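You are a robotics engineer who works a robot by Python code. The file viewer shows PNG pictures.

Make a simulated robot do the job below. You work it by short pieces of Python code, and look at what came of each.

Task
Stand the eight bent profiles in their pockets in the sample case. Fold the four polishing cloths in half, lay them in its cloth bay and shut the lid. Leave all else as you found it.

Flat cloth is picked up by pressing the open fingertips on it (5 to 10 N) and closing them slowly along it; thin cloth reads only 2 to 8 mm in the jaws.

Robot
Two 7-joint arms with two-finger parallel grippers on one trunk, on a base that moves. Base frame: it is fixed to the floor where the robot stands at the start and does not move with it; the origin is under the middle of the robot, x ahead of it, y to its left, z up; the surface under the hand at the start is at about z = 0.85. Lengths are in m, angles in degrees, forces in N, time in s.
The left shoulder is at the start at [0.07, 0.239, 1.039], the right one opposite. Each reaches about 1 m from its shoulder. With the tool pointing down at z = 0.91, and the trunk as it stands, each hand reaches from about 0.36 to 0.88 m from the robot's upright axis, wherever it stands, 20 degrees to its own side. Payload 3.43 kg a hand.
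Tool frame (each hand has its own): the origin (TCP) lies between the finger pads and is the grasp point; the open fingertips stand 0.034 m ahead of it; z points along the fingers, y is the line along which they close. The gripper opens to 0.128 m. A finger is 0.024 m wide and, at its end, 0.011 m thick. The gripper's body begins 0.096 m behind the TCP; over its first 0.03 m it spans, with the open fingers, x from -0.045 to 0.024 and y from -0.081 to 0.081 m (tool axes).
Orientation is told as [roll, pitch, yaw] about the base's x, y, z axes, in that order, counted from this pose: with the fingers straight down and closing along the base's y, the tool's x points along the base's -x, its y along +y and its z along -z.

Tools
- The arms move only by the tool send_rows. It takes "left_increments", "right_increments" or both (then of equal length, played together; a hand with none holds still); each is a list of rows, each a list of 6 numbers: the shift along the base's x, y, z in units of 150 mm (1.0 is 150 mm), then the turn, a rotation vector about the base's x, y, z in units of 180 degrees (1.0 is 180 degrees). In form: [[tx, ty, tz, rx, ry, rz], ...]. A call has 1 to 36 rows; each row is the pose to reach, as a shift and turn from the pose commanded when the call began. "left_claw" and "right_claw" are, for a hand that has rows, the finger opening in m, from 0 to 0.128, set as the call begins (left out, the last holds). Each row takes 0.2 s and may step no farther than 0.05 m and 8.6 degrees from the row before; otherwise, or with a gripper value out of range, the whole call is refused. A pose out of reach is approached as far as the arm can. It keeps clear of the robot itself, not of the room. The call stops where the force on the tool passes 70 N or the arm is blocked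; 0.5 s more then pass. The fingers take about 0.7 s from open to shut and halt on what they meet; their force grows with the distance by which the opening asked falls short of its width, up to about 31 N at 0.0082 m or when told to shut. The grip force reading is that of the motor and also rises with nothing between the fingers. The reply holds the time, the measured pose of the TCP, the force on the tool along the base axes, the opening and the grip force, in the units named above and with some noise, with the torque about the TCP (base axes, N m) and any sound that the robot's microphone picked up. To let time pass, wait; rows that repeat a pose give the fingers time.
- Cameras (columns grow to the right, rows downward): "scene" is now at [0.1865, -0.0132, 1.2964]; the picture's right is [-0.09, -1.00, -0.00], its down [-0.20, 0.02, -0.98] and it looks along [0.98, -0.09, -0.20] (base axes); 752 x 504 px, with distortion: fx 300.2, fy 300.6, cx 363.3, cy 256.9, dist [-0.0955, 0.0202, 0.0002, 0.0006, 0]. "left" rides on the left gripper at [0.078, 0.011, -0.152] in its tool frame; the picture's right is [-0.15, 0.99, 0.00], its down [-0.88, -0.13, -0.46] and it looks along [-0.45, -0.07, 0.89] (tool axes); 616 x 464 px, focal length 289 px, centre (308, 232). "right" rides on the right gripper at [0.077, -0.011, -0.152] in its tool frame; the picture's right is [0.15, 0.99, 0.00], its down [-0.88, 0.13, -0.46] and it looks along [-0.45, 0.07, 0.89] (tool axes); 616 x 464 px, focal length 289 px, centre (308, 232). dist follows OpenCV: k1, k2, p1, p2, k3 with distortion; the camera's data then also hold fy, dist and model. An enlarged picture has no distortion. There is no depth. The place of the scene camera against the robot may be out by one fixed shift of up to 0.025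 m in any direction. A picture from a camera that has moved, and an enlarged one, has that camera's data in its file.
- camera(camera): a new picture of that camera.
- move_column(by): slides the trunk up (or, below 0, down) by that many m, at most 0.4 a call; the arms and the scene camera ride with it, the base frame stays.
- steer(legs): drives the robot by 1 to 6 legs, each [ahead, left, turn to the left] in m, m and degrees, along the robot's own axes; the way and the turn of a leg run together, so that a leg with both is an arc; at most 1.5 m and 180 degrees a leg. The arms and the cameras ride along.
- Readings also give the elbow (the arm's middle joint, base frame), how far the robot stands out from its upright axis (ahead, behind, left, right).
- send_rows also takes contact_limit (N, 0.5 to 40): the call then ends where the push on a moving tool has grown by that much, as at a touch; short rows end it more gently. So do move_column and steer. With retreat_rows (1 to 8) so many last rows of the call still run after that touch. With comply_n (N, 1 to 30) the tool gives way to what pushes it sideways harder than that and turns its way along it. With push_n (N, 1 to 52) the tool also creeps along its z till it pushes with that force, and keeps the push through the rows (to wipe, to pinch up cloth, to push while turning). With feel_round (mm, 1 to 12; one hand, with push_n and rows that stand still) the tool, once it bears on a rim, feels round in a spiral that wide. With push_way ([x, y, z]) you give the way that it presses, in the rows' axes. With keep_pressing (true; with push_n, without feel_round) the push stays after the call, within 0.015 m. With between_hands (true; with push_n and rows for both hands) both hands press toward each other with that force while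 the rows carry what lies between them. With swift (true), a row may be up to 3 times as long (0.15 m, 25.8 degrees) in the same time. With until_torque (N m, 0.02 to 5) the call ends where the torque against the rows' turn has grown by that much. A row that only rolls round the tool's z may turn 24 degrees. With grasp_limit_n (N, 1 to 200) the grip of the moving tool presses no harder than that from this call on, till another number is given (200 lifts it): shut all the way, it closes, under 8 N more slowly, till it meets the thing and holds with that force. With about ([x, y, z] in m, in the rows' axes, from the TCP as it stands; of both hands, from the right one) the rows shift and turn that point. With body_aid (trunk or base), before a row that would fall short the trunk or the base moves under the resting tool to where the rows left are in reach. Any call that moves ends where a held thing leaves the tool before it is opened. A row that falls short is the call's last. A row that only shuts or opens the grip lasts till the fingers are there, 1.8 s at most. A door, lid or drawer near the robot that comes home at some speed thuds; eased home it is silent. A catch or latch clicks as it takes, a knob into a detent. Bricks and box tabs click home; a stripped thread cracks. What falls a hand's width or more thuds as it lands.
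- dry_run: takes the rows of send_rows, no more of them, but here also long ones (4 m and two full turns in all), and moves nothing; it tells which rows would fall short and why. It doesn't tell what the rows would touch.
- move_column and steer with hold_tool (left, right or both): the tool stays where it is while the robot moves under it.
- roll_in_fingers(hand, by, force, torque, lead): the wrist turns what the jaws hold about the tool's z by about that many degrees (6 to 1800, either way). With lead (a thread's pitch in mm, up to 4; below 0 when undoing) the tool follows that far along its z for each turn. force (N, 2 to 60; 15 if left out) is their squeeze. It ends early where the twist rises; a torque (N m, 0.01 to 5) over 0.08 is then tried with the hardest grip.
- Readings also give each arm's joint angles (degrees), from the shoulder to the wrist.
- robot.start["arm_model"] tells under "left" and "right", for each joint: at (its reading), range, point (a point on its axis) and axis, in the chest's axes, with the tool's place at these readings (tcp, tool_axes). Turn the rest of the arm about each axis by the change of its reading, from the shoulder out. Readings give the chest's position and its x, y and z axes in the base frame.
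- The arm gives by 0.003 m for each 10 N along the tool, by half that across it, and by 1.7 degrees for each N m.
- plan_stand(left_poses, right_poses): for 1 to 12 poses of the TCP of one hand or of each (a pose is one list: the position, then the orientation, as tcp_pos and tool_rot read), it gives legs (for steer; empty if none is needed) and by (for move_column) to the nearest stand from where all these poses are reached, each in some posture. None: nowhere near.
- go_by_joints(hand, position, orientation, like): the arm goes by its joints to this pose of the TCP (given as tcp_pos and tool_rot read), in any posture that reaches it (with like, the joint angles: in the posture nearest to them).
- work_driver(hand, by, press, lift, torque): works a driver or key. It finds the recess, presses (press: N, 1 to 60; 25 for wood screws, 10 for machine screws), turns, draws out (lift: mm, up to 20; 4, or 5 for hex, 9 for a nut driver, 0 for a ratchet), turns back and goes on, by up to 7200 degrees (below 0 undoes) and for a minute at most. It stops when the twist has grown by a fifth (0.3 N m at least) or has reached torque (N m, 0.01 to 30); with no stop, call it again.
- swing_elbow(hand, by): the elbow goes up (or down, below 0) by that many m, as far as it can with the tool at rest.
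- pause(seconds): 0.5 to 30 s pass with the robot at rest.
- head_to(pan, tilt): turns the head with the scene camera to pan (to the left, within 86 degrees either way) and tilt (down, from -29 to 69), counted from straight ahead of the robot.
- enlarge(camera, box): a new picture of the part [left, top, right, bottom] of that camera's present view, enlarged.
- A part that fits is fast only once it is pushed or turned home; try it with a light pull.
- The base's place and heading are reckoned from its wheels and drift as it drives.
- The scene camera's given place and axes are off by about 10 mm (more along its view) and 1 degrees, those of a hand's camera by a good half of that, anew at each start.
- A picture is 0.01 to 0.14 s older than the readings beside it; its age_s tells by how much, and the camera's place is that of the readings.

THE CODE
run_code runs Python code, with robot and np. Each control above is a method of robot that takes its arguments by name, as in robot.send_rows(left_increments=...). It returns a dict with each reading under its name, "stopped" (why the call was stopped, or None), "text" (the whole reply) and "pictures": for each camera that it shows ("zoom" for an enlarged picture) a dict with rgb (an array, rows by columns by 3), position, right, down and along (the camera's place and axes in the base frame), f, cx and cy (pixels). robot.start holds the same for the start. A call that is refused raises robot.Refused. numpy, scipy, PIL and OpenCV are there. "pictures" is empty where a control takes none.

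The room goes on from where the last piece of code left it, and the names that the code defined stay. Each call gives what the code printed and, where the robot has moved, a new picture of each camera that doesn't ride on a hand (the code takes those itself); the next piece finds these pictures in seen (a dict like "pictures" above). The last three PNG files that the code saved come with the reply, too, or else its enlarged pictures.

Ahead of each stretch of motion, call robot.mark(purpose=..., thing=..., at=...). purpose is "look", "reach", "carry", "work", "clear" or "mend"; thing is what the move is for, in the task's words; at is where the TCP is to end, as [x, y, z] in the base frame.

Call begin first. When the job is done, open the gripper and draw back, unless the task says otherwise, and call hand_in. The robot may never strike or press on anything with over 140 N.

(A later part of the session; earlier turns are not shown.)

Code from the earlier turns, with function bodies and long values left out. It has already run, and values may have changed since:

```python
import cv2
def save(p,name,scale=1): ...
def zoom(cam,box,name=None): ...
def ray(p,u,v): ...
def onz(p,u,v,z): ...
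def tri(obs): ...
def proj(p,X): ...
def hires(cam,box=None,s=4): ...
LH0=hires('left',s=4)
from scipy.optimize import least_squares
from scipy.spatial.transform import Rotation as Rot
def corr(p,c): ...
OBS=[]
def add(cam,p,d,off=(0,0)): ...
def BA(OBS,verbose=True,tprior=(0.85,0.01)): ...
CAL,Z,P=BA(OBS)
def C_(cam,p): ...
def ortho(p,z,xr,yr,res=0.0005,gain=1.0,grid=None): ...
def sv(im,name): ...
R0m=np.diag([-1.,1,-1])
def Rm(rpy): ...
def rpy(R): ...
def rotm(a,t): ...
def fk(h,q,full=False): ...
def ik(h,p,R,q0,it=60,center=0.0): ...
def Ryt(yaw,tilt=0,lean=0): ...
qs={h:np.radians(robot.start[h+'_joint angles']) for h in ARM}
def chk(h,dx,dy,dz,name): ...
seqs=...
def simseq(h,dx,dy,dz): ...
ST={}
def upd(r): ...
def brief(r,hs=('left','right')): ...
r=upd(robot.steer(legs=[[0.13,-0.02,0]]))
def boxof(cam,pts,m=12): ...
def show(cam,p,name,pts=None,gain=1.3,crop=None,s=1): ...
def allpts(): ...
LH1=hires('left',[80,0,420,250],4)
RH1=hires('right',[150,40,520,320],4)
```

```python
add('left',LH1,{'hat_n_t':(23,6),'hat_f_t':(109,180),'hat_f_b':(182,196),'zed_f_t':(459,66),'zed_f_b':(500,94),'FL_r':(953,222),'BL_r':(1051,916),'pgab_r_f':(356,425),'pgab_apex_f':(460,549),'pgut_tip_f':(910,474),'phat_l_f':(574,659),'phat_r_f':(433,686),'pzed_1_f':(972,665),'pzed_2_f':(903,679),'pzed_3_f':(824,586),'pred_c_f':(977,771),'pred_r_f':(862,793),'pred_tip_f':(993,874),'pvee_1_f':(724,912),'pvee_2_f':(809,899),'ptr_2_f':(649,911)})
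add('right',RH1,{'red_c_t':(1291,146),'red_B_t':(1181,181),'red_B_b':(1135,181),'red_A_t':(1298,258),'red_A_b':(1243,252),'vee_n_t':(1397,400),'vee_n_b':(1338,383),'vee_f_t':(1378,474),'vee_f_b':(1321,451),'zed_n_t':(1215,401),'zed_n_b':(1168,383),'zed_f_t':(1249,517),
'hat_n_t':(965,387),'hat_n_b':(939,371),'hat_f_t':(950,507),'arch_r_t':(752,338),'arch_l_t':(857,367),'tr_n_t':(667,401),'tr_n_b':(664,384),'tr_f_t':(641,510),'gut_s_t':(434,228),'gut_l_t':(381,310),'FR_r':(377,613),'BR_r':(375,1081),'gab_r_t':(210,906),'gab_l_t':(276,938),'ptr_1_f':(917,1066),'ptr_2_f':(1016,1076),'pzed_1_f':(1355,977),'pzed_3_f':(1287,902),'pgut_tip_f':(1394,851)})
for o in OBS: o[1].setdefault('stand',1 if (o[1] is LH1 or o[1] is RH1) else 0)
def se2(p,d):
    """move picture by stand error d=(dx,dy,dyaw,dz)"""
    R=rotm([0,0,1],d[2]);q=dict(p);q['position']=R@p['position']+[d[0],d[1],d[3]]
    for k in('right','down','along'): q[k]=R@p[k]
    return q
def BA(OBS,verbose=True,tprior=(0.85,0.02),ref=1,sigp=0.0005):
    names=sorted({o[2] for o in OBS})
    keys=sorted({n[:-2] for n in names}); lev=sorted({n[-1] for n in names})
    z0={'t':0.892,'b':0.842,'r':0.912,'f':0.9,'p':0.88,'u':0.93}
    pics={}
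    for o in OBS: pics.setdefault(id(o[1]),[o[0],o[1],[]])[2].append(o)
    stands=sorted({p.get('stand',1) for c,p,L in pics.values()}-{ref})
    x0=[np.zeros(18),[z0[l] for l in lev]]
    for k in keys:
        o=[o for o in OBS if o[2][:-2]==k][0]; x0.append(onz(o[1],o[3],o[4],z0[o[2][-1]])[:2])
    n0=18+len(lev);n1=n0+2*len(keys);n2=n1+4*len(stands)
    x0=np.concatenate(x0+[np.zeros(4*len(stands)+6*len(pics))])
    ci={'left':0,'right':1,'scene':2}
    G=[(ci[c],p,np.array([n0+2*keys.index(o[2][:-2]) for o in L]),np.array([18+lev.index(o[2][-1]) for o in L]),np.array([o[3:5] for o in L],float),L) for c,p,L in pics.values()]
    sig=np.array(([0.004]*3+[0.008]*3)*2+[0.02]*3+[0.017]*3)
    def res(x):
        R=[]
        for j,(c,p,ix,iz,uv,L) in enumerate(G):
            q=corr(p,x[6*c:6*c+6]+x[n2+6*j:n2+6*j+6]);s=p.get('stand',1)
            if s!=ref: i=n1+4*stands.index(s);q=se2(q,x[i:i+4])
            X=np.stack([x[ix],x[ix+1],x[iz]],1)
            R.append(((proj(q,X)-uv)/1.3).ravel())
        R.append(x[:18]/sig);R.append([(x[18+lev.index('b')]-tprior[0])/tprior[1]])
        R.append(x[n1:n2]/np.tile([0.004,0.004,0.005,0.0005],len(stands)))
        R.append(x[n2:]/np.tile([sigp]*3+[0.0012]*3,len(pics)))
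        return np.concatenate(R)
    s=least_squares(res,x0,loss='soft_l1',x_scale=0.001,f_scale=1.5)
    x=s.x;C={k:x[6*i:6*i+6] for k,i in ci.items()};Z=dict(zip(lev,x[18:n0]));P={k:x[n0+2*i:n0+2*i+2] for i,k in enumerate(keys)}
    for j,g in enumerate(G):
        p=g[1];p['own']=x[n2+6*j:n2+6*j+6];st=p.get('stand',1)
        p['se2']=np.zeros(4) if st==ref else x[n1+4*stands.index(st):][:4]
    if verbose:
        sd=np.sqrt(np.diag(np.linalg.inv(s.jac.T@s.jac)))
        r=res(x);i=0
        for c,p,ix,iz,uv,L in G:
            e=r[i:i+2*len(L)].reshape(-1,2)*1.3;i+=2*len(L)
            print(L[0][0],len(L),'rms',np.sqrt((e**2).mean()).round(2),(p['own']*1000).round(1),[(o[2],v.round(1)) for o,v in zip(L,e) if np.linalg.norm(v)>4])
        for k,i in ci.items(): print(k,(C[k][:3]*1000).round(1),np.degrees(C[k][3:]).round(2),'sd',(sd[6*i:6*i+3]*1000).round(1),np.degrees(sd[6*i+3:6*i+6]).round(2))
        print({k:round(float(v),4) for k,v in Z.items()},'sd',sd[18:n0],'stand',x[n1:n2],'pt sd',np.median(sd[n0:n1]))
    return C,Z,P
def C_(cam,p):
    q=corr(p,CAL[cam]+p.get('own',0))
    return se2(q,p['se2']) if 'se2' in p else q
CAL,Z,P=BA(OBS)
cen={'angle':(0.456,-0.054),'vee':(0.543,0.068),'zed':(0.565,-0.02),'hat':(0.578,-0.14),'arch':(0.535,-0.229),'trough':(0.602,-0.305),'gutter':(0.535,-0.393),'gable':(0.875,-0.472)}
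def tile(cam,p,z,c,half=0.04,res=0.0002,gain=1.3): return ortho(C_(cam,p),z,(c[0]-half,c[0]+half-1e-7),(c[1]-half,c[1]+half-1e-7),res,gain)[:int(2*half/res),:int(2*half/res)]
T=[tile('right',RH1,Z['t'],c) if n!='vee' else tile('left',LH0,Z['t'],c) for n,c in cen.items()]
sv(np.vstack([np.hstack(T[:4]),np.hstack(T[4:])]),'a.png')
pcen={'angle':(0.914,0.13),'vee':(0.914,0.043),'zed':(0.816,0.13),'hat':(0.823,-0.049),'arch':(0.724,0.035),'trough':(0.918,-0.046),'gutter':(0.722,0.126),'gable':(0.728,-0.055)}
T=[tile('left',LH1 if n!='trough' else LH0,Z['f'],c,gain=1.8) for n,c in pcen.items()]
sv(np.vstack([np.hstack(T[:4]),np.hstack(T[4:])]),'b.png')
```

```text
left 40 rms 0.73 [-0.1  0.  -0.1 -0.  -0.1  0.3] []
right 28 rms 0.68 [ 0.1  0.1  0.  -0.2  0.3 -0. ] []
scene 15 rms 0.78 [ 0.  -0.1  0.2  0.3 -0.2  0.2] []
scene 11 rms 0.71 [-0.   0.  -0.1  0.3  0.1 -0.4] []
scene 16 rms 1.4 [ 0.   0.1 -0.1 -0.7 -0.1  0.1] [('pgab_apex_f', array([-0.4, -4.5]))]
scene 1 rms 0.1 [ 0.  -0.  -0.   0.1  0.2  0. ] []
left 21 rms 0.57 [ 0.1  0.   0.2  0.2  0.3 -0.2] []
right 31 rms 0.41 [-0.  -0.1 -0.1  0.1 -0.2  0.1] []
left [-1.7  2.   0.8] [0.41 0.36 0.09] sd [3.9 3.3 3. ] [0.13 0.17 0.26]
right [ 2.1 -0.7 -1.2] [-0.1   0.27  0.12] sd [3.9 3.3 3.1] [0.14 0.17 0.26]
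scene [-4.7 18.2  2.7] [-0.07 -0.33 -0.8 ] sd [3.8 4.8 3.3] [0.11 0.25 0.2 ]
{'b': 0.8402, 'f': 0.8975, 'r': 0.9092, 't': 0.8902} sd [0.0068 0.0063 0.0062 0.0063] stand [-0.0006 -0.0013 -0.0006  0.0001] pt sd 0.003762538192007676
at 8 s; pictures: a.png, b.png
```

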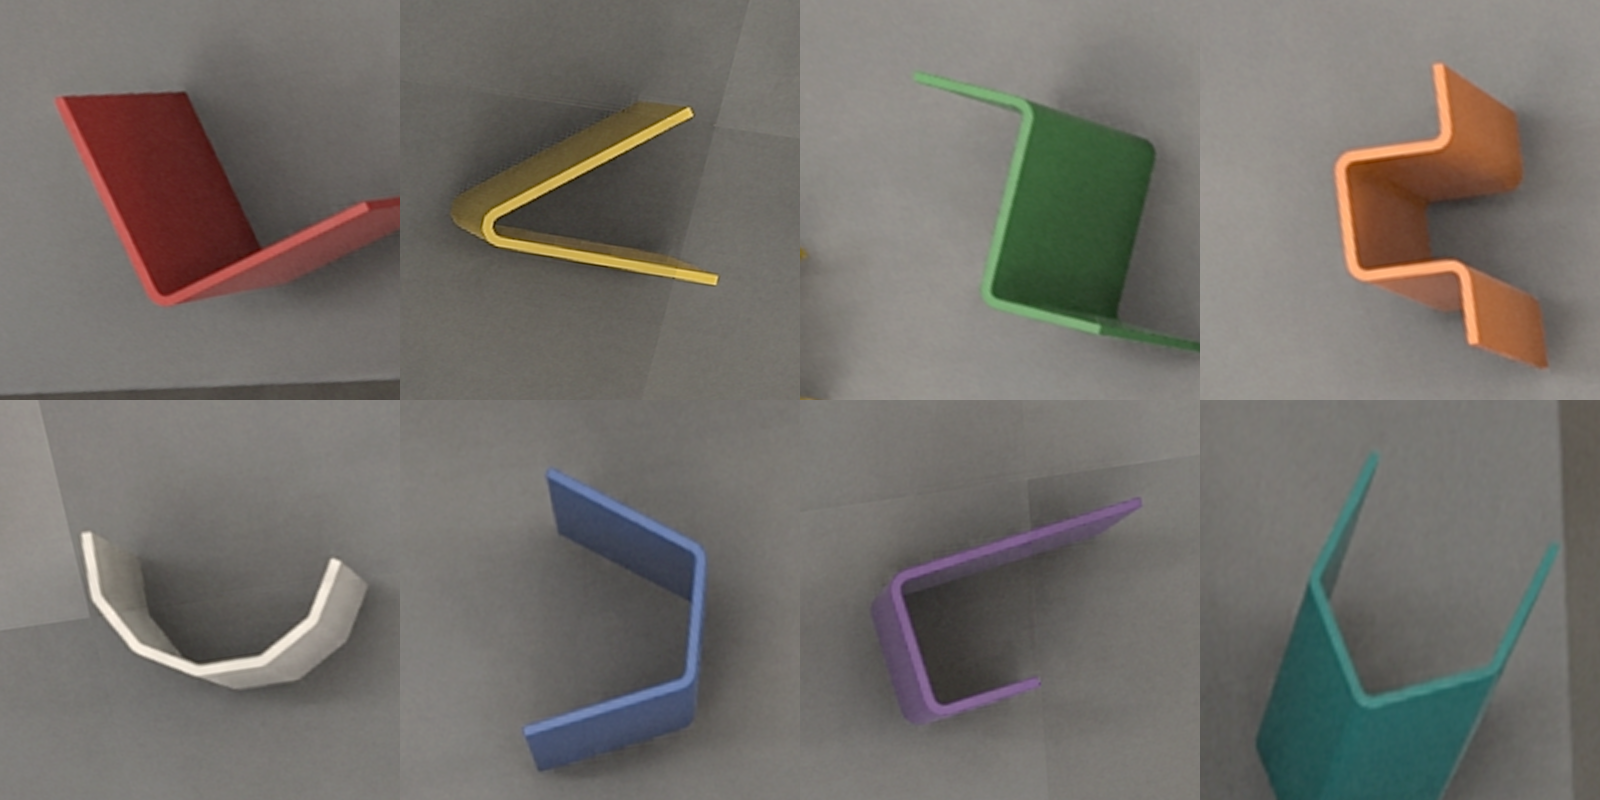

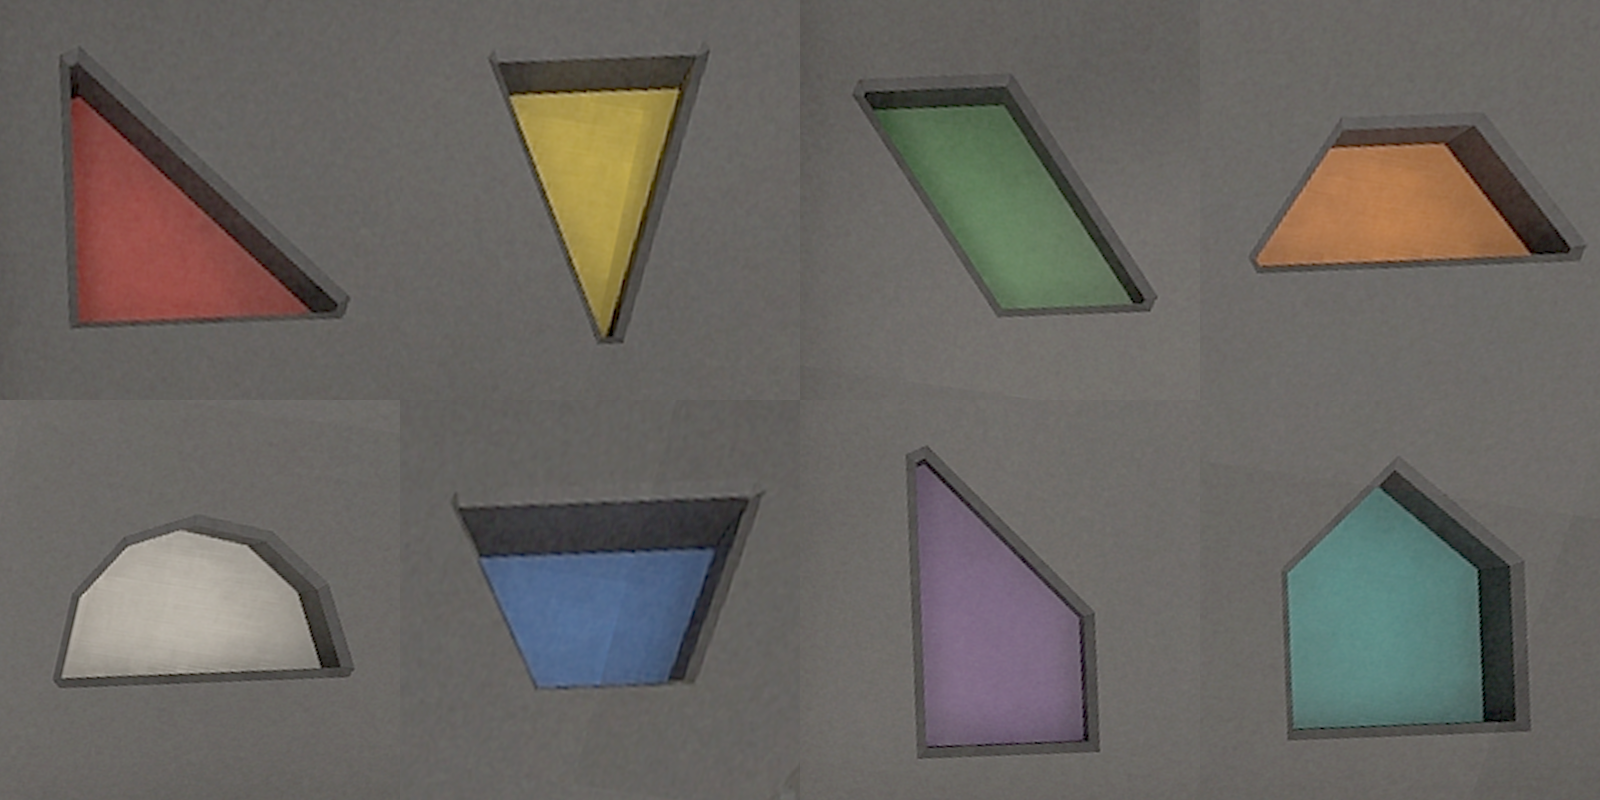

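```python
px={'angle':[(62,98),(163,302),(367,205)],'vee':[(291,112),(96,217),(88,229),(98,241),(317,280)],'zed':[(115,76),(230,105),(186,300),(301,329)],
'hat':[(239,65),(248,144),(141,159),(157,278),(262,264),(273,343)],'arch':[(87,133),(95,197),(136,249),(198,269),(263,260),(315,219),(336,160)],
'trough':[(149,72),(301,150),(291,282),(127,333)],'gutter':[(341,102),(95,179),(133,312),(240,281)],'gable':[(176,53),(113,180),(165,305),(295,269),(356,145)]}
def t2w(c,uv): uv=np.array(uv,float);return np.stack([c[0]+(200-uv[:,1])*0.0002,c[1]+(200-uv[:,0])*0.0002],1)
PROF={n:t2w(cen[n],px[n]) for n in px}
ppx={'angle':[(60,55),(80,46),(350,298),(343,317),(70,328)],'vee':[(87,51),(310,43),(223,343),(198,343)],'zed':[(58,81),(213,74),(357,298),(352,310),(198,316),(53,93)],
'hat':[(141,118),(283,112),(386,246),(382,260),(54,273),(50,257)],'arch':[(54,287),(75,193),(126,137),(197,115),(272,131),(327,183),(354,275)],
'trough':[(50,97),(366,85),(292,283),(135,289)],'gutter':[(106,54),(125,46),(295,210),(300,351),(117,358)],'gable':[(88,340),(82,171),(199,56),(324,161),(331,330)]}
POCK={n:t2w(pcen[n],ppx[n]) for n in ppx}
def ang(v): return np.degrees(np.arctan2(v[1],v[0]))
def R2(a): a=np.radians(a);return np.array([[np.cos(a),-np.sin(a)],[np.sin(a),np.cos(a)]])
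def outline(c,t=0.001):
    out=[]
    for a,b in zip(c[:-1],c[1:]):
        d=(b-a)/np.linalg.norm(b-a);n=np.array([-d[1],d[0]])*t;out+=[a+n,a-n,b+n,b-n]
    return np.array(out)
for n,c in PROF.items(): print(n,[(round(np.linalg.norm(b-a)*1000,1),round(ang(b-a),1)) for a,b in zip(c[:-1],c[1:])],'tips',round(ang(c[-1]-c[0]),1))
guess={'angle':-24,'vee':82,'zed':15,'hat':-95,'arch':-172,'trough':-83,'gutter':75,'gable':-151}
def fitpocket(c,poly,a0):
    o=outline(c);m=o.mean(0);pc=poly.mean(0);E=[]
    for a,b in zip(poly,np.roll(poly,-1,0)):
        L=np.linalg.norm(b-a)
        if L<0.008: continue
        n=np.array([(b-a)[1],-(b-a)[0]])/L
        if n@(a-pc)<0:n=-n
        E.append((n,n@a,a,b))
    def f(x):
        q=(o-m)@R2(x[2]).T+x[:2];r=[]
        for n,d,a,b in E:
            t=(b-a)/np.linalg.norm(b-a);s=(q-(a+b)/2)@t
            for sel in (s>0,s<0): r.append((d-(q[sel]@n).max()-x[3])*1000 if sel.any() else 0)
        return r
    s=least_squares(f,[*pc,a0,0.003],x_scale=[0.001,0.001,1,0.001],loss='soft_l1',f_scale=0.5)
    return (c-m)@R2(s.x[2]).T+s.x[:2],s.x,s.fun
TGT={}
for n in PROF:
    TGT[n],x,f=fitpocket(PROF[n],POCK[n],guess[n]);c=TGT[n];print(n,x,np.round(f,1),[round(ang(b-a),1) for a,b in zip(c[:-1],c[1:])])
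def toolpose(h,r=None):
    r=r or ST;return np.array(r[h+'_tcp_pos']),Rm(r[h+'_tool_rot'])
T=[]
for h in('left','right'):
    p0,R=toolpose(h)
    for sy in(-1,1):
        pts=[p0+R@[sx*0.012,sy*0.064,0.034] for sx in(-1,1)]
        b=boxof(h,pts,0);cx,cy=(b[0]+b[2])/2,(b[1]+b[3])/2
        z=zoom(h,[cx-51,cy-38,cx+51,cy+38]);im=np.clip(255*(z['rgb']/255.)**(1/1.6),0,255).astype(np.uint8).copy()
        globals()[f'F_{h}_{sy+1}']=z
        for X in pts:
            u,v=proj(C_(h,z),X);cv2.circle(im,(int(u),int(v)),2,(255,0,255),-1);print(h,sy,round(u),round(v))
        T.append(im)
sv(np.vstack([np.hstack(T[:2]),np.hstack(T[2:])]),'a.png')
```

```text
angle [(np.float64(45.5), np.float64(-153.7)), (np.float64(45.2), np.float64(-64.6))] tips -109.3
vee [(np.float64(44.3), np.float64(118.3)), (np.float64(2.9), np.float64(146.3)), (np.float64(3.1), np.float64(-140.2)), (np.float64(44.5), np.float64(-100.1))] tips -171.2
zed [(np.float64(23.7), np.float64(-104.2)), (np.float64(40.0), np.float64(167.3)), (np.float64(23.7), np.float64(-104.2))] tips -143.7
hat [(np.float64(15.9), np.float64(-173.5)), (np.float64(21.6), np.float64(98.0)), (np.float64(24.0), np.float64(-172.3)), (np.float64(21.2), np.float64(-82.4)), (np.float64(16.0), np.float64(-172.1))] tips -173.0
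arch [(np.float64(12.9), np.float64(-172.9)), (np.float64(13.2), np.float64(-141.7)), (np.float64(13.0), np.float64(-107.9)), (np.float64(13.1), np.float64(-82.1)), (np.float64(13.2), np.float64(-51.7)), (np.float64(12.5), np.float64(-19.6))] tips -96.2
trough [(np.float64(34.2), np.float64(-117.2)), (np.float64(26.5), np.float64(175.7)), (np.float64(34.3), np.float64(107.3))] tips 175.2
gutter [(np.float64(51.6), np.float64(107.4)), (np.float64(27.7), np.float64(-164.1)), (np.float64(22.3), np.float64(-73.8))] tips 150.6
gable [(np.float64(28.4), np.float64(153.6)), (np.float64(27.1), np.float64(-157.4)), (np.float64(27.0), np.float64(-74.5)), (np.float64(27.6), np.float64(-26.2))] tips -117.1
angle [  0.905    0.1407 -23.688    0.0035] [-0.   0.   0.2 -0.2 -0.2  0.2] [np.float64(-177.3), np.float64(-88.3)]
vee [ 0.9092  0.042  83.2373  0.0032] [ 0.  -0.   0.3 -0.3 -0.3  0.3] [np.float64(-158.5), np.float64(-130.5), np.float64(-57.0), np.float64(-16.9)]
zed [ 0.817   0.129  16.3003  0.0033] [-0.1 -0.3 -0.   0.6 -0.2 -0.2  0.   0.4] [np.float64(-87.9), np.float64(-176.4), np.float64(-87.9)]
hat [  0.8228  -0.0521 -94.8633   0.0034] [-0.1  0.1 -0.2  0.2  0.1 -0.1  0.1 -0.1] [np.float64(91.6), np.float64(3.1), np.float64(92.8), np.float64(-177.3), np.float64(93.1)]
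arch [   0.7269    0.035  -171.5543    0.0032] [-0.7 -0.3  0.1 -0.2  0.6  0.4 -0.   0.6 -0.1 -0.1 -0.2 -0.4  0.3  0.3] [np.float64(15.6), np.float64(46.7), np.float64(80.6), np.float64(106.3), np.float64(136.7), np.float64(168.9)]
trough [  0.9154  -0.0483 -83.2124   0.0029] [ 0.1 -0.  -0.1 -0.1  0.1  0.2 -0.1 -0. ] [np.float64(159.6), np.float64(92.5), np.float64(24.1)]
gutter [ 0.7078  0.1249 75.1882  0.0034] [ 0.2 -0.   0.1 -0.2  0.3 -0.2 -0.3  0.2] [np.float64(-177.4), np.float64(-88.9), np.float64(1.3)]
gable [   0.7301   -0.0557 -151.2881    0.0033] [-0.4 -0.1  0.2  0.  -0.   0.6 -0.3 -0.3  0.5  0. ] [np.float64(2.3), np.float64(51.3), np.float64(134.2), np.float64(-177.5)]
left -1 341 324
left -1 283 140
left 1 311 337
left 1 311 137
right -1 312 335
right -1 311 137
right 1 284 324
right 1 341 142
at 8 s; pictures: a.png
```

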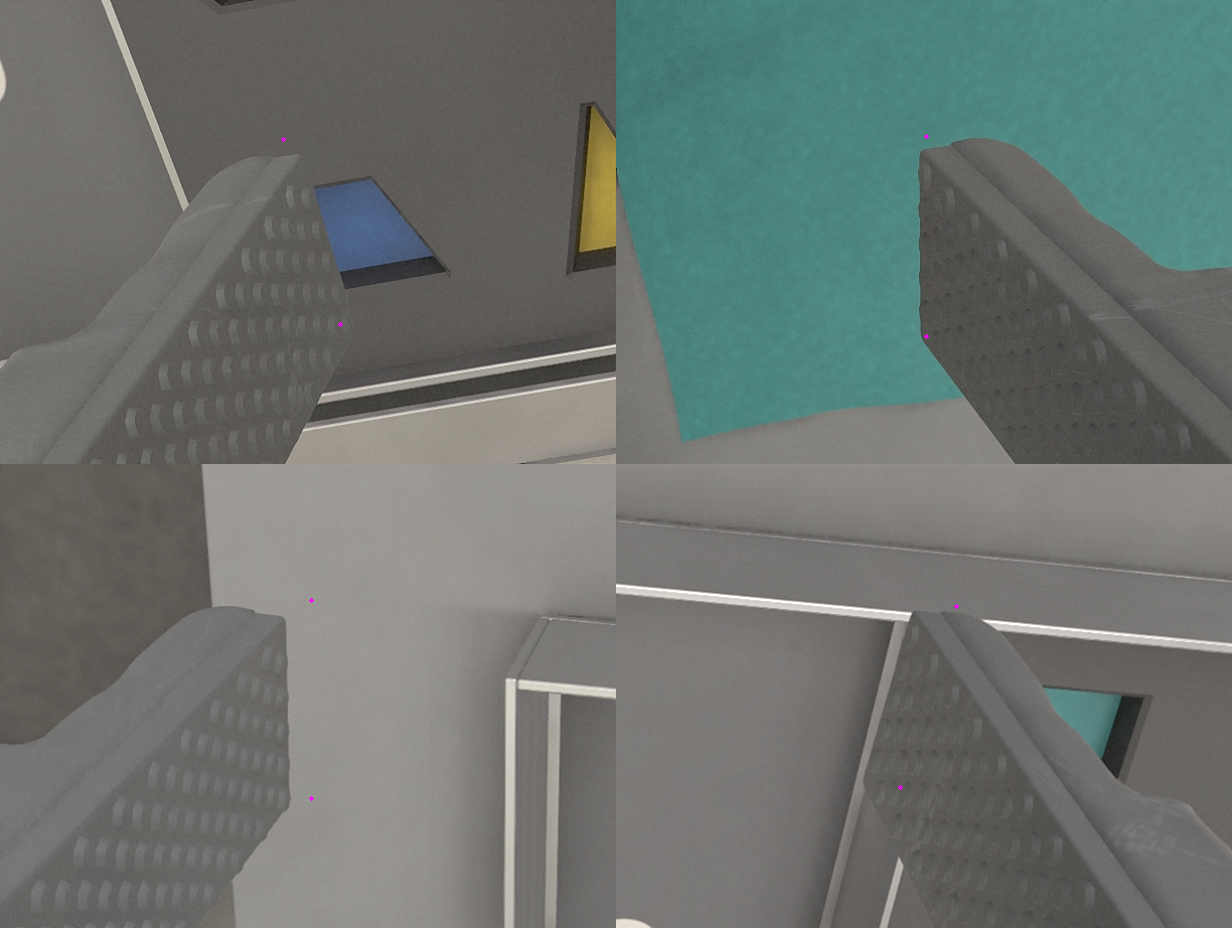

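```python
def camA(p):
    A=np.stack([p['right'],p['down'],p['along']],1);U,_,Vt=np.linalg.svd(A);return U@Vt
MOUNT={}
for h in('left','right'):
    ts=[];Rs=[]
    for i in range(4):
        r=robot.camera(camera=h);p=r['pictures'][h]
        if i==0: print([k for k in r if k!='pictures'])
        rr=r if h+'_tcp_pos' in r else ST
        p0,R=toolpose(h,rr);ts.append(R.T@(p['position']-p0));Rs.append(R.T@camA(p))
    print(h,np.array(ts),Rs[0])
    MOUNT[h]=(np.mean(ts,0),Rot.from_matrix(Rs).mean().as_matrix())
```

```text
['stopped', 'text', 'taken']
left [[ 0.0773  0.0113 -0.1523]
 [ 0.0773  0.0113 -0.1523]
 [ 0.0773  0.0113 -0.1523]
 [ 0.0773  0.0113 -0.1523]] [[-0.1452 -0.8805 -0.4512]
 [ 0.9894 -0.1298 -0.0651]
 [-0.0012 -0.4559  0.89  ]]
['stopped', 'text', 'taken']
right [[ 0.0766 -0.012  -0.1528]
 [ 0.0766 -0.012  -0.1528]
 [ 0.0766 -0.012  -0.1528]
 [ 0.0766 -0.012  -0.1528]] [[ 0.147  -0.8807 -0.4502]
 [ 0.9891  0.1304  0.0679]
 [-0.0011 -0.4553  0.8903]]
at 8 s; pictures: none, as the robot has not moved
```

```python
def toolof(h,p):
    t,Rc=MOUNT[h];R=camA(p)@Rc.T;return np.array(p['position'])-R@t,R
FOBS=[('left',F_left_0,-1,-0.064,349,328),('left',F_left_0,1,-0.064,300,154),('left',F_left_2,-1,0.064,305,337),('left',F_left_2,1,0.064,304,151),
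('right',F_right_0,-1,-0.064,290,340),('right',F_right_0,1,-0.064,286,153),('right',F_right_2,-1,0.064,247,323),('right',F_right_2,1,0.064,297,148)]
import inspect
def BA(OBS,verbose=True,tprior=(0.85,0.02),ref=1,sigp=0.0005):
    names=sorted({o[2] for o in OBS})
    keys=sorted({n[:-2] for n in names}); lev=sorted({n[-1] for n in names})
    z0={'t':0.892,'b':0.842,'r':0.912,'f':0.9,'p':0.88,'u':0.93}
    pics={}
    for o in OBS: pics.setdefault(id(o[1]),[o[0],o[1],[]])[2].append(o)
    stands=sorted({p.get('stand',1) for c,p,L in pics.values()}-{ref})
    x0=[np.zeros(18),[z0[l] for l in lev]]
    for k in keys:
        o=[o for o in OBS if o[2][:-2]==k][0]; x0.append(onz(o[1],o[3],o[4],z0[o[2][-1]])[:2])
    n0=18+len(lev);n1=n0+2*len(keys);n2=n1+4*len(stands);n3=n2+6*len(pics)
    x0=np.concatenate(x0+[np.zeros(4*len(stands)+6*len(pics)+3)])
    ci={'left':0,'right':1,'scene':2}
    G=[(ci[c],p,np.array([n0+2*keys.index(o[2][:-2]) for o in L]),np.array([18+lev.index(o[2][-1]) for o in L]),np.array([o[3:5] for o in L],float),L) for c,p,L in pics.values()]
    sig=np.array(([0.004]*3+[0.008]*3)*2+[0.02]*3+[0.017]*3)
    FT=[toolof(o[0],o[1]) for o in FOBS]
    def res(x):
        R=[]
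        for j,(c,p,ix,iz,uv,L) in enumerate(G):
            q=corr(p,x[6*c:6*c+6]+x[n2+6*j:n2+6*j+6]);s=p.get('stand',1)
            if s!=ref: i=n1+4*stands.index(s);q=se2(q,x[i:i+4])
            X=np.stack([x[ix],x[ix+1],x[iz]],1)
            R.append(((proj(q,X)-uv)/1.3).ravel())
        for (h,p,sx,y,u,v),(p0,Rt) in zip(FOBS,FT):
            c=ci[h];X=p0+Rt@[sx*(0.0113+x[n3]),y+np.sign(y)*x[n3+1],0.034+x[n3+2]]
            R.append((proj(corr(p,x[6*c:6*c+6]),X)-[u,v])/3)
        R.append(x[:18]/sig);R.append([(x[18+lev.index('b')]-tprior[0])/tprior[1]])
        R.append(x[n1:n2]/np.tile([0.004,0.004,0.005,0.0005],len(stands)))
        R.append(x[n2:n3]/np.tile([sigp]*3+[0.0012]*3,len(pics)));R.append(x[n3:]/[0.001,0.0005,0.0007])
        return np.concatenate(R)
    s=least_squares(res,x0,loss='soft_l1',x_scale=0.001,f_scale=1.5)
    x=s.x;C={k:x[6*i:6*i+6] for k,i in ci.items()};Z=dict(zip(lev,x[18:n0]));P={k:x[n0+2*i:n0+2*i+2] for i,k in enumerate(keys)}
    for j,g in enumerate(G):
        p=g[1];p['own']=x[n2+6*j:n2+6*j+6];st=p.get('stand',1)
        p['se2']=np.zeros(4) if st==ref else x[n1+4*stands.index(st):][:4]
    if verbose:
        sd=np.sqrt(np.diag(np.linalg.inv(s.jac.T@s.jac)))
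        r=res(x);i=0
        for c,p,ix,iz,uv,L in G:
            e=r[i:i+2*len(L)].reshape(-1,2)*1.3;i+=2*len(L)
            if L[0][0]!='scene':print(L[0][0],len(L),'rms',np.sqrt((e**2).mean()).round(2),(p['own']*1000).round(1),[(o[2],v.round(1)) for o,v in zip(L,e) if np.linalg.norm(v)>4])
        print('fingers',(r[i:i+2*len(FOBS)]*3).round(1),x[n3:]*1000)
        for k,i in ci.items(): print(k,(C[k][:3]*1000).round(1),np.degrees(C[k][3:]).round(2),'sd',(sd[6*i:6*i+3]*1000).round(1),np.degrees(sd[6*i+3:6*i+6]).round(2))
        print({k:round(float(v),4) for k,v in Z.items()},'sd',sd[18:n0],'stand',x[n1:n2],'pt sd',np.median(sd[n0:n1]))
    return C,Z,P
# keep outlines as pixel picks so they follow the calibration
SRC={}
for n in PROF:
    cam,p=('right',RH1) if n!='vee' else ('left',LH0)
    SRC['prof',n]=(cam,p,proj(C_(cam,p),np.c_[PROF[n],np.full(len(PROF[n]),Z['t'])]))
    cam,p=('left',LH1) if n!='trough' else ('left',LH0)
    SRC['pock',n]=(cam,p,proj(C_(cam,p),np.c_[POCK[n],np.full(len(POCK[n]),Z['f'])]))
def refresh():
    for (k,n),(cam,p,uv) in SRC.items():
        q=C_(cam,p);W=np.array([onz(q,u,v,Z['t' if k=='prof' else 'f'])[:2] for u,v in uv])
        (PROF if k=='prof' else POCK)[n]=W
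    for n in PROF: TGT[n]=fitpocket(PROF[n],POCK[n],guess[n])[0]
old={n:PROF[n].mean(0) for n in PROF}
CAL,Z,P=BA(OBS);refresh()
print({n:((PROF[n].mean(0)-old[n])*1000).round(1) for n in PROF})
```

```text
left 40 rms 0.73 [-0.1  0.  -0.2 -0.1 -0.2  0.3] []
right 28 rms 0.68 [ 0.1  0.1  0.1 -0.2  0.3 -0.1] []
left 21 rms 0.57 [ 0.1  0.   0.1  0.2  0.2 -0.2] []
right 31 rms 0.41 [-0.  -0.1 -0.   0.1 -0.2 -0. ] []
fingers [ 3.  -0.5 -2.6 -0.2 -0.   1.4 -0.1 -0.8 -0.9 -0.9  0.4 -0.2  0.  -1.1  0.6  2.5] [ 0.1689 -0.2551  0.1147]
left [-1.8  1.2 -1.8] [0.41 0.25 0.29] sd [0.5 0.6 1.7] [0.12 0.1  0.09]
right [ 6.2 -1.2 -3.7] [-0.08  0.17  0.33] sd [0.5 0.6 1.7] [0.12 0.11 0.09]
scene [-7.5 15.5  0.9] [-0.08 -0.15 -0.65] sd [1.5 1.7 1.9] [0.11 0.13 0.1 ]
{'b': 0.8458, 'f': 0.9027, 'r': 0.9144, 't': 0.8955} sd [0.0022 0.0022 0.0021 0.0021] stand [ 0.0003 -0.0009 -0.0006  0.0001] pt sd 0.0010713727624178048
{'angle': array([-1.1,  2.4]), 'vee': array([-1.1,  1.3]), 'zed': array([-1.6,  1.7]), 'hat': array([-2.2,  2.4]), 'arch': array([-2.2,  3.1]), 'trough': array([-3. ,  3.3]), 'gutter': array([-2.9,  4.1]), 'gable': array([-5.3,  3.3])}
at 8 s; pictures: none, as the robot has not moved
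```

```python
from scipy.interpolate import PchipInterpolator
YAW={'left':0.,'right':0.}
def cur6(h):
    p,R=toolpose(h);y,t,l=Rot.from_matrix(R@R0m.T).as_euler('ZYX',degrees=True)
    y+=360*round((YAW[h]-y)/360);YAW[h]=y
    return np.r_[p,y,-t,l]
def six(w): w=list(w);return np.array(w+[0]*(6-len(w)),float)
def curve(W,step=0.04,astep=7.5):
    W=np.array([six(w) for w in W]);d=np.diff(W,axis=0)
    seg=np.maximum(np.linalg.norm(d[:,:3],axis=1)/step,np.linalg.norm(d[:,3:],axis=1)/astep)+1e-6
    s=np.r_[0,np.cumsum(seg)];f=PchipInterpolator(s,W) if len(W)>2 else (lambda u:W[0]+np.outer(np.asarray(u)/s[-1],d[0]))
    u=np.linspace(0,s[-1],400);X=f(u);dd=np.diff(X,axis=0)
    c=np.r_[0,np.cumsum(np.maximum(np.linalg.norm(dd[:,:3],axis=1)/step,np.linalg.norm(dd[:,3:],axis=1)/astep)+1e-9)]
    return (lambda fr:f(np.interp(np.asarray(fr)*c[-1],c,u))),c[-1]
def fracs(n,ease=True):
    w=np.ones(n)
    if ease and n>=4: w[0]=0.55;w[-1]=0.35;w[-2]=0.75
    return np.cumsum(w)/w.sum()
def torows(h,X,start=None):
    if start is None: p,R=toolpose(h)
    else: p,R=start[:3],Ryt(*start[3:])
    return [[*map(float,(x[:3]-p)/0.15),*map(float,Rot.from_matrix(Ryt(*x[3:])@R.T).as_rotvec()/np.pi)] for x in X]
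def plan(goals,step=0.04,astep=7.5,n=None,hold=0,ease=True):
    cs={h:curve([cur6(h)]+list(W),step,astep) for h,W in goals.items()}
    L=max(c[1] for c in cs.values())
    if n is None: n=max(1,int(np.ceil(L+(1.35 if (ease and L>2.6) else 0)-1e-3)))
    X={h:c[0](fracs(n,ease)) for h,c in cs.items()}
    return {h:np.vstack([x]+[x[-1:]]*hold) for h,x in X.items()}
def run(X,claw=None,quiet=False,**kw):
    n=len(next(iter(X.values())));k=int(np.ceil(n/36));r=None
    for idx in np.array_split(np.arange(n),k):
        a={h+'_increments':torows(h,x[idx]) for h,x in X.items()}
        if claw and r is None: a.update({h+'_claw':float(v) for h,v in claw.items()})
        r=upd(robot.send_rows(**a,**kw))
        for h,x in X.items():
            if not r['stopped']: YAW[h]=x[idx][-1][3]
            else: YAW[h]=x[np.argmin(np.linalg.norm(x[:,:3]-r[h+'_tcp_pos'],axis=1))][3]
        if r['stopped']: break
    if not quiet: brief(r,tuple(X))
    return r
def go(h,W,claw=None,step=0.04,astep=7.5,n=None,hold=0,ease=True,**kw):
    return run(plan({h:W},step,astep,n,hold,ease),None if claw is None else {h:claw},**kw)
def dry(goals,step=0.12,astep=25):
    X=plan(goals,step,astep,ease=False);r=robot.dry_run(**{h+'_increments':torows(h,x) for h,x in X.items()});print(len(next(iter(X.values()))),'rows:',r['text'])
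def tcp_from_tip(tip,yaw,tilt=0,lean=0): return np.r_[np.array(tip)-0.034*Ryt(yaw,tilt,lean)[:,2],yaw,tilt,lean]
def up(w,dz): w=six(w).copy();w[2]+=dz;return w
def unit(v): return v/np.linalg.norm(v)
def near(a,ref,per=360): return a+per*round((ref-a)/per)
def g_angle(c,z): d=unit(c[0]-c[1]);return tcp_from_tip([*(c[1]+d*0.031),z],ang(d),17)
OV=0.022
gp=g_angle(PROF['angle'],Z['t']-OV);pl=g_angle(TGT['angle'],Z['f']-0.016+0.05-OV)
print(gp,pl,cur6('left'))
dry({'left':[up(gp,0.12),up(gp,0.05),gp,up(gp,0.1),up(pl,0.07),pl]})
```

```text
[ 0.4536 -0.0349  0.906  26.1037 17.      0.    ] [ 0.9113  0.1518  0.9472  2.4209 17.      0.    ] [ 0.7827  0.1375  1.2691  0.     -0.3     0.1   ]
11 rows: every row is in reach
at 8 s; pictures: scene
```

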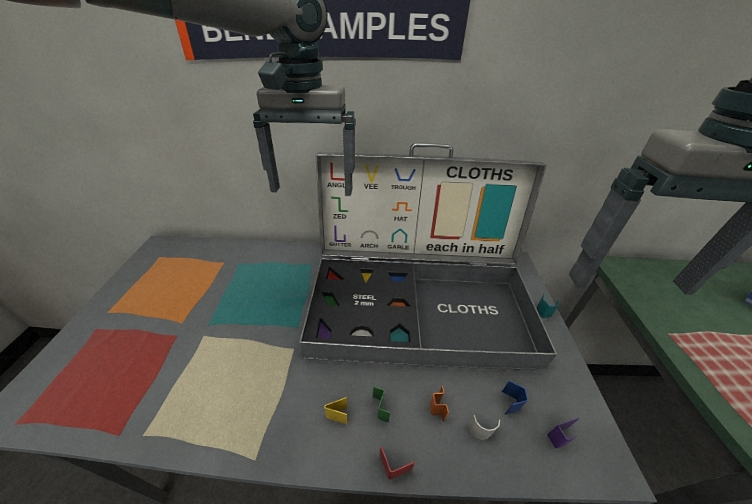

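```python
robot.mark(purpose='reach',thing='angle profile',at=list(gp[:3]))
go('left',[up(gp,0.13)+[0.025,0.012,0,-3,-2,0],up(gp,0.045)],claw=0.018)
def overlay(cam,p,polys,name=None,gain=1.4,s=1):
    im=np.clip(255*(p['rgb']/255.)**(1/gain),0,255).astype(np.uint8).copy();q=C_(cam,p)
    if s!=1: im=cv2.resize(im,None,fx=s,fy=s,interpolation=cv2.INTER_CUBIC)
    for c,z,closed in polys:
        X=c if z is None else np.c_[c,np.full(len(c),z)]
        uv=proj(q,X)*s
        for u,v in uv:
            if abs(u)<1e4 and abs(v)<1e4: cv2.drawMarker(im,(int(round(u-.5)),int(round(v-.5))),(255,0,255) if not closed else (0,255,255),cv2.MARKER_CROSS,7,1)
    if name: sv(im,name)
    return im
def zoomat(h,X,w=154):
    p=robot.camera(camera=h)['pictures'][h];u,v=proj(C_(h,p),np.array(X,float));hh=w*464/616
    u=np.clip(u,w/2,616-w/2);v=np.clip(v,hh/2,464-hh/2)
    return zoom(h,[u-w/2,v-hh/2,u+w/2,v+hh/2])
LP1=hires('left',[150,60,470,380],3)
overlay('left',LP1,[(PROF[n],Z[k],0) for n in PROF for k in 'tb'],'a.png');
```

```text
t 12.0 stopped: None
  left [0.451, -0.0337, 0.9525] [-0.1, -17.2, 26.1] F [-0.2, 0.0, 0.1] T [-0.01, -0.04, 0.0] open 0.0177 0.1 q [93.5, -8.1, -120.8, 134.8, 66.8, -82.9, 173.2]
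  >> left joints allow a turn about the tool's z of: [140.0, -10.0]
at 12 s; pictures: scene, a.png
```

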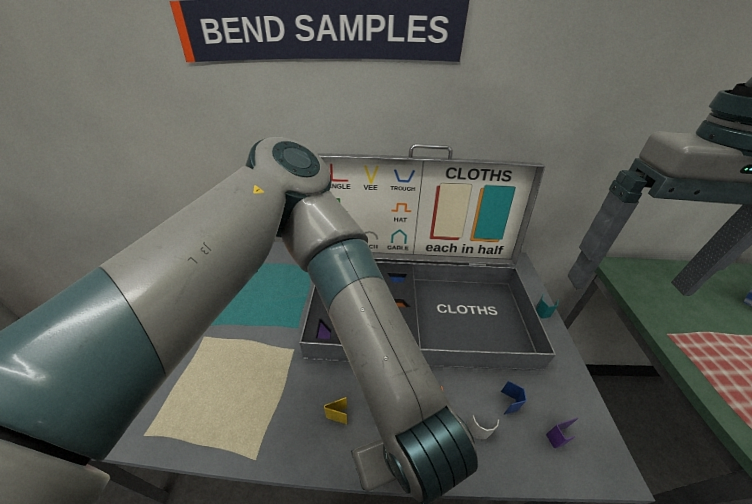

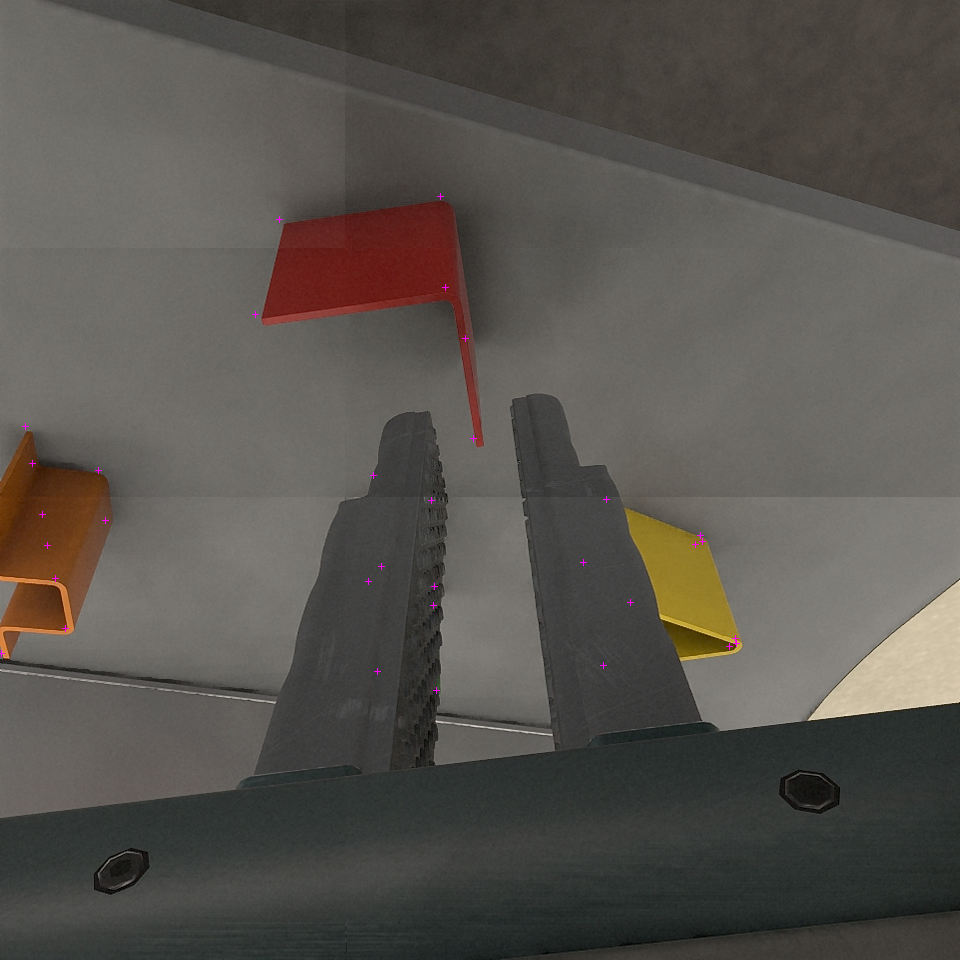

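```python
print(toolof('left',LP1)[0],rpy(toolof('left',LP1)[1]))
add('left',LP1,{'red_B_t':(263,321),'red_B_b':(284,226),'red_A_t':(480,446),'hat_n_b':(30,432)})
CAL,Z,P=BA(OBS);refresh()
q=C_('left',LP1)
print('direct',onz(q,480,446,Z['t']),onz(q,263,321,Z['t']),PROF['angle'])
print(g_angle(PROF['angle'],Z['t']-OV))
```

```text
[ 0.4511 -0.0339  0.9526] [ -0.0794 -17.1638  26.073 ]
left 40 rms 0.73 [-0.2  0.1 -0.1  0.  -0.2  0.3] []
right 28 rms 0.68 [ 0.1  0.1  0.  -0.1  0.4 -0.2] []
left 21 rms 0.57 [ 0.2  0.1  0.2 -0.1  0.4 -0.1] []
right 31 rms 0.43 [ 0.2  0.   0.  -0.1 -0.   0.2] []
left 4 rms 0.56 [-0.2 -0.2 -0.2  0.3 -0.4 -0. ] []
fingers [ 4.1 -0.4 -1.5  0.1 -0.3  1.3 -0.4 -0.8 -1.4 -0.7 -0.1 -0.3 -0.1 -1.4  0.6  2.1] [ 0.2258  0.0056 -0.0247]
left [-1.9  1.2 -3. ] [0.38 0.25 0.32] sd [0.4 0.5 1.4] [0.11 0.1  0.08]
right [ 6.2 -1.2 -4.6] [-0.12  0.2   0.36] sd [0.5 0.6 1.5] [0.11 0.1  0.09]
scene [-7.7 14.5  0.1] [-0.07 -0.14 -0.64] sd [1.4 1.4 1.7] [0.11 0.13 0.1 ]
{'b': 0.8474, 'f': 0.9045, 'r': 0.9161, 't': 0.897} sd [0.0015 0.0014 0.0014 0.0014] stand [ 0.0007 -0.0006 -0.0007  0.0001] pt sd 0.0009235864471888746
direct [ 0.4757 -0.0226  0.897 ] [ 0.4538 -0.0836  0.897 ] [[ 0.4755 -0.0239]
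 [ 0.4349 -0.0438]
 [ 0.454  -0.0844]]
[ 0.4538 -0.0345  0.9076 26.1193 17.      0.    ]
at 12 s; pictures: none, as the robot has not moved
```

```python
gp=g_angle(PROF['angle']+[0.0001,0.001],Z['t']-OV)
def grip(h,w=0.0,n=1,**kw):
    r=upd(robot.send_rows(**{h+'_increments':[[0]*6]*n,h+'_claw':float(w)},**kw));brief(r,(h,));return r
go('left',[gp],n=4)
grip('left',0.0)
LG1=zoomat('left',[*PROF['angle'].mean(0),Z['t']-0.02],200)
overlay('left',LG1,[(PROF['angle'],Z[k],0) for k in 'tb'],'a.png',s=1.5);
print(toolof('left',LG1)[0],gp)
```

```text
t 13.3 stopped: None
  left [0.4531, -0.0337, 0.9081] [0.1, -17.0, 26.0] F [-0.3, 0.5, 0.1] T [-0.1, -0.07, -0.02] open 0.0177 0.0 q [80.5, -3.2, -118.8, 131.2, 59.5, -92.6, 166.7]
  >> left joints allow a turn about the tool's z of: [150.0, -20.0]
t 13.9 stopped: None
  left [0.4531, -0.0335, 0.908] [0.2, -17.0, 26.0] F [-0.6, 0.5, -0.2] T [-0.03, -0.1, -0.01] open 0.001 30.8 q [80.5, -3.2, -118.8, 131.2, 59.6, -92.6, 166.6]
  >> left joints allow a turn about the tool's z of: [150.0, -20.0]
[ 0.4533 -0.0335  0.9079] [ 0.4539 -0.0335  0.9076 26.1193 17.      0.    ]
at 14 s; pictures: scene, a.png
```

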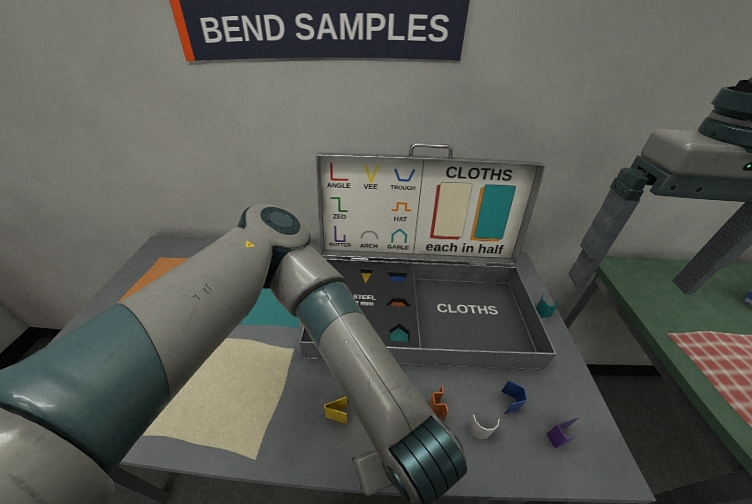

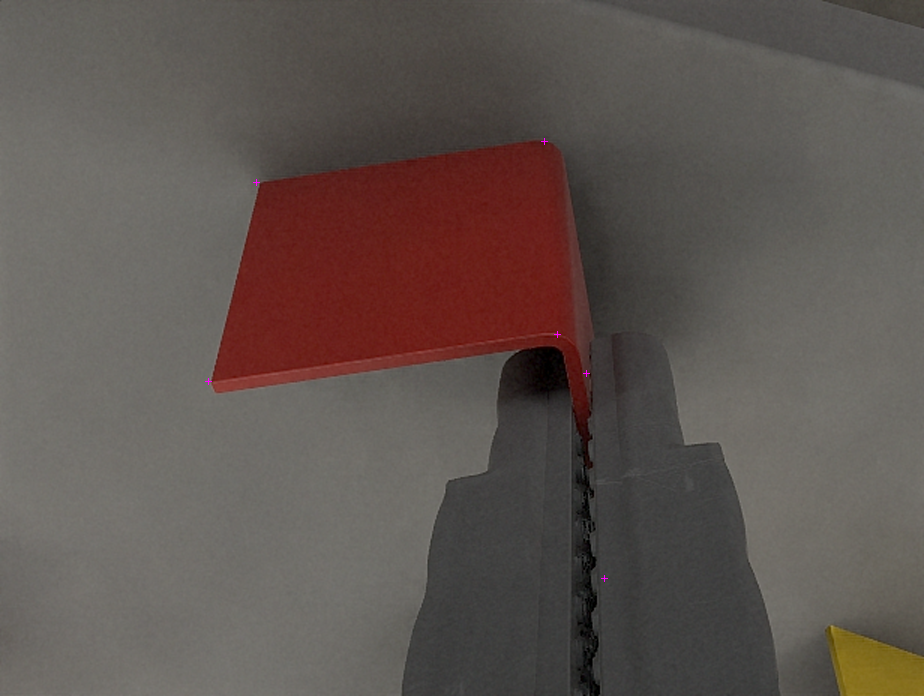

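```python
HELD={}
def fit_held(h,n,p,picks,s=1.5):
    """picks: (vertex, 't'/'b', u, v); profile still stands on the table"""
    q=C_(h,p);c=PROF[n];m=c.mean(0)
    def f(x):
        w=(c-m)@R2(x[2]).T+m+x[:2];r=[]
        for i,l,u,v in picks: r+=list((proj(q,np.r_[w[i],Z[l]])-np.array([u,v])/s)/1.5)
        return r+[x[0]/0.003,x[1]/0.003,x[2]/1.0]
    sol=least_squares(f,[0,0,0],x_scale=[.001,.001,1]);x=sol.x;w=(c-m)@R2(x[2]).T+m+x[:2]
    p0,R=toolof(h,p)
    HELD[h]=dict(n=n,top=(np.c_[w,np.full(len(w),Z['t'])]-p0)@R,bot=(np.c_[w,np.full(len(w),Z['b'])]-p0)@R)
    print('shift',x,'res',np.round(sol.fun,1));print(HELD[h]['top']*1000)
DEPTH=0.016
def kabsch(A,B):
    a,b=A.mean(0),B.mean(0);R=Rot.align_vectors(B-b,A-a)[0].as_matrix();return R,b-R@a
def to6(p,R,ref):
    y,t,l=Rot.from_matrix(R@R0m.T).as_euler('ZYX',degrees=True);return np.r_[p,near(y,ref),-t,l]
def place_pose(h,ref):
    H=HELD[h];c=TGT[H['n']];zb=Z['f']-DEPTH
    R,t=kabsch(np.vstack([H['top'],H['bot']]),np.vstack([np.c_[c,np.full(len(c),zb+Z['t']-Z['b'])],np.c_[c,np.full(len(c),zb)]]))
    return to6(t,R,ref)
def heldworld(h,p):
    p0,R=toolof(h,p);return HELD[h]['top']@R.T+p0,HELD[h]['bot']@R.T+p0
fit_held('left','angle',LG1,[(2,'t',215,387),(2,'b',260,187),(1,'t',566,338)])
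pl=place_pose('left',0);print(pl)
c=cur6('left')
robot.mark(purpose='carry',thing='angle profile',at=list(pl[:3]))
mid=(c+pl)/2;mid[2]=1.04
go('left',[up(c,0.06),up(c,0.115)+(pl-c)*[.12,.12,0,.12,0,0],up(pl,0.08)-(pl-c)*[.1,.1,0,.1,0,0],up(pl,0.05),up(pl,0.028)])
def pocketshot(h,n,w=170,s=2):
    z=zoomat(h,[*POCK[n].mean(0),Z['f']+0.012],w);t,b=heldworld(h,z)
    overlay(h,z,[(t,None,0),(b,None,0),(POCK[n],Z['f'],1)],'a.png',gain=1.8,s=s)
    print('bottom - target mm',((b[:,:2]-TGT[n])*1000).round(1).tolist(),'z over foam',((b[:,2]-Z['f'])*1000).round(1))
    print('pred pocket',(proj(C_(h,z),np.c_[POCK[n],np.full(len(POCK[n]),Z['f'])])*s).round().tolist())
    print('pred top',(proj(C_(h,z),t)*s).round().tolist(),'bot',(proj(C_(h,z),b)*s).round().tolist())
    return z
ZP=pocketshot('left','angle')
```

```text
shift [0.0004 0.001  0.134 ] res [ 0.1 -0.4  1.2 -0.1 -1.2  0.3  0.1  0.3  0.1]
[[-20.7115  -0.3743  17.6583]
 [ 22.5309  -0.5315   4.4253]
 [ 23.0422 -45.4077   4.1157]]
[ 0.9104  0.1523  0.949   2.1547 17.0144  0.1955]
t 17.8 stopped: None
  left [0.9113, 0.1531, 0.9771] [0.2, -16.9, 2.2] F [-0.5, 0.0, -0.7] T [-0.01, -0.12, 0.0] open 0.001 30.5 q [89.6, 24.8, -108.0, 74.1, 79.8, -62.5, 56.6]
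  >> left joints allow a turn about the tool's z of: [220.0, -120.0]
bottom - target mm [[0.8, 0.9], [0.8, 0.9], [0.8, 0.9]] z over foam [11.9 12.  12. ]
pred pocket [[867.0, 608.0], [835.0, 624.0], [267.0, 291.0], [270.0, 255.0], [801.0, 172.0]]
pred top [[871.0, 972.0], [797.0, 590.0], [250.0, 665.0]] bot [[841.0, 650.0], [776.0, 287.0], [324.0, 352.0]]
at 18 s; pictures: scene, a.png
```

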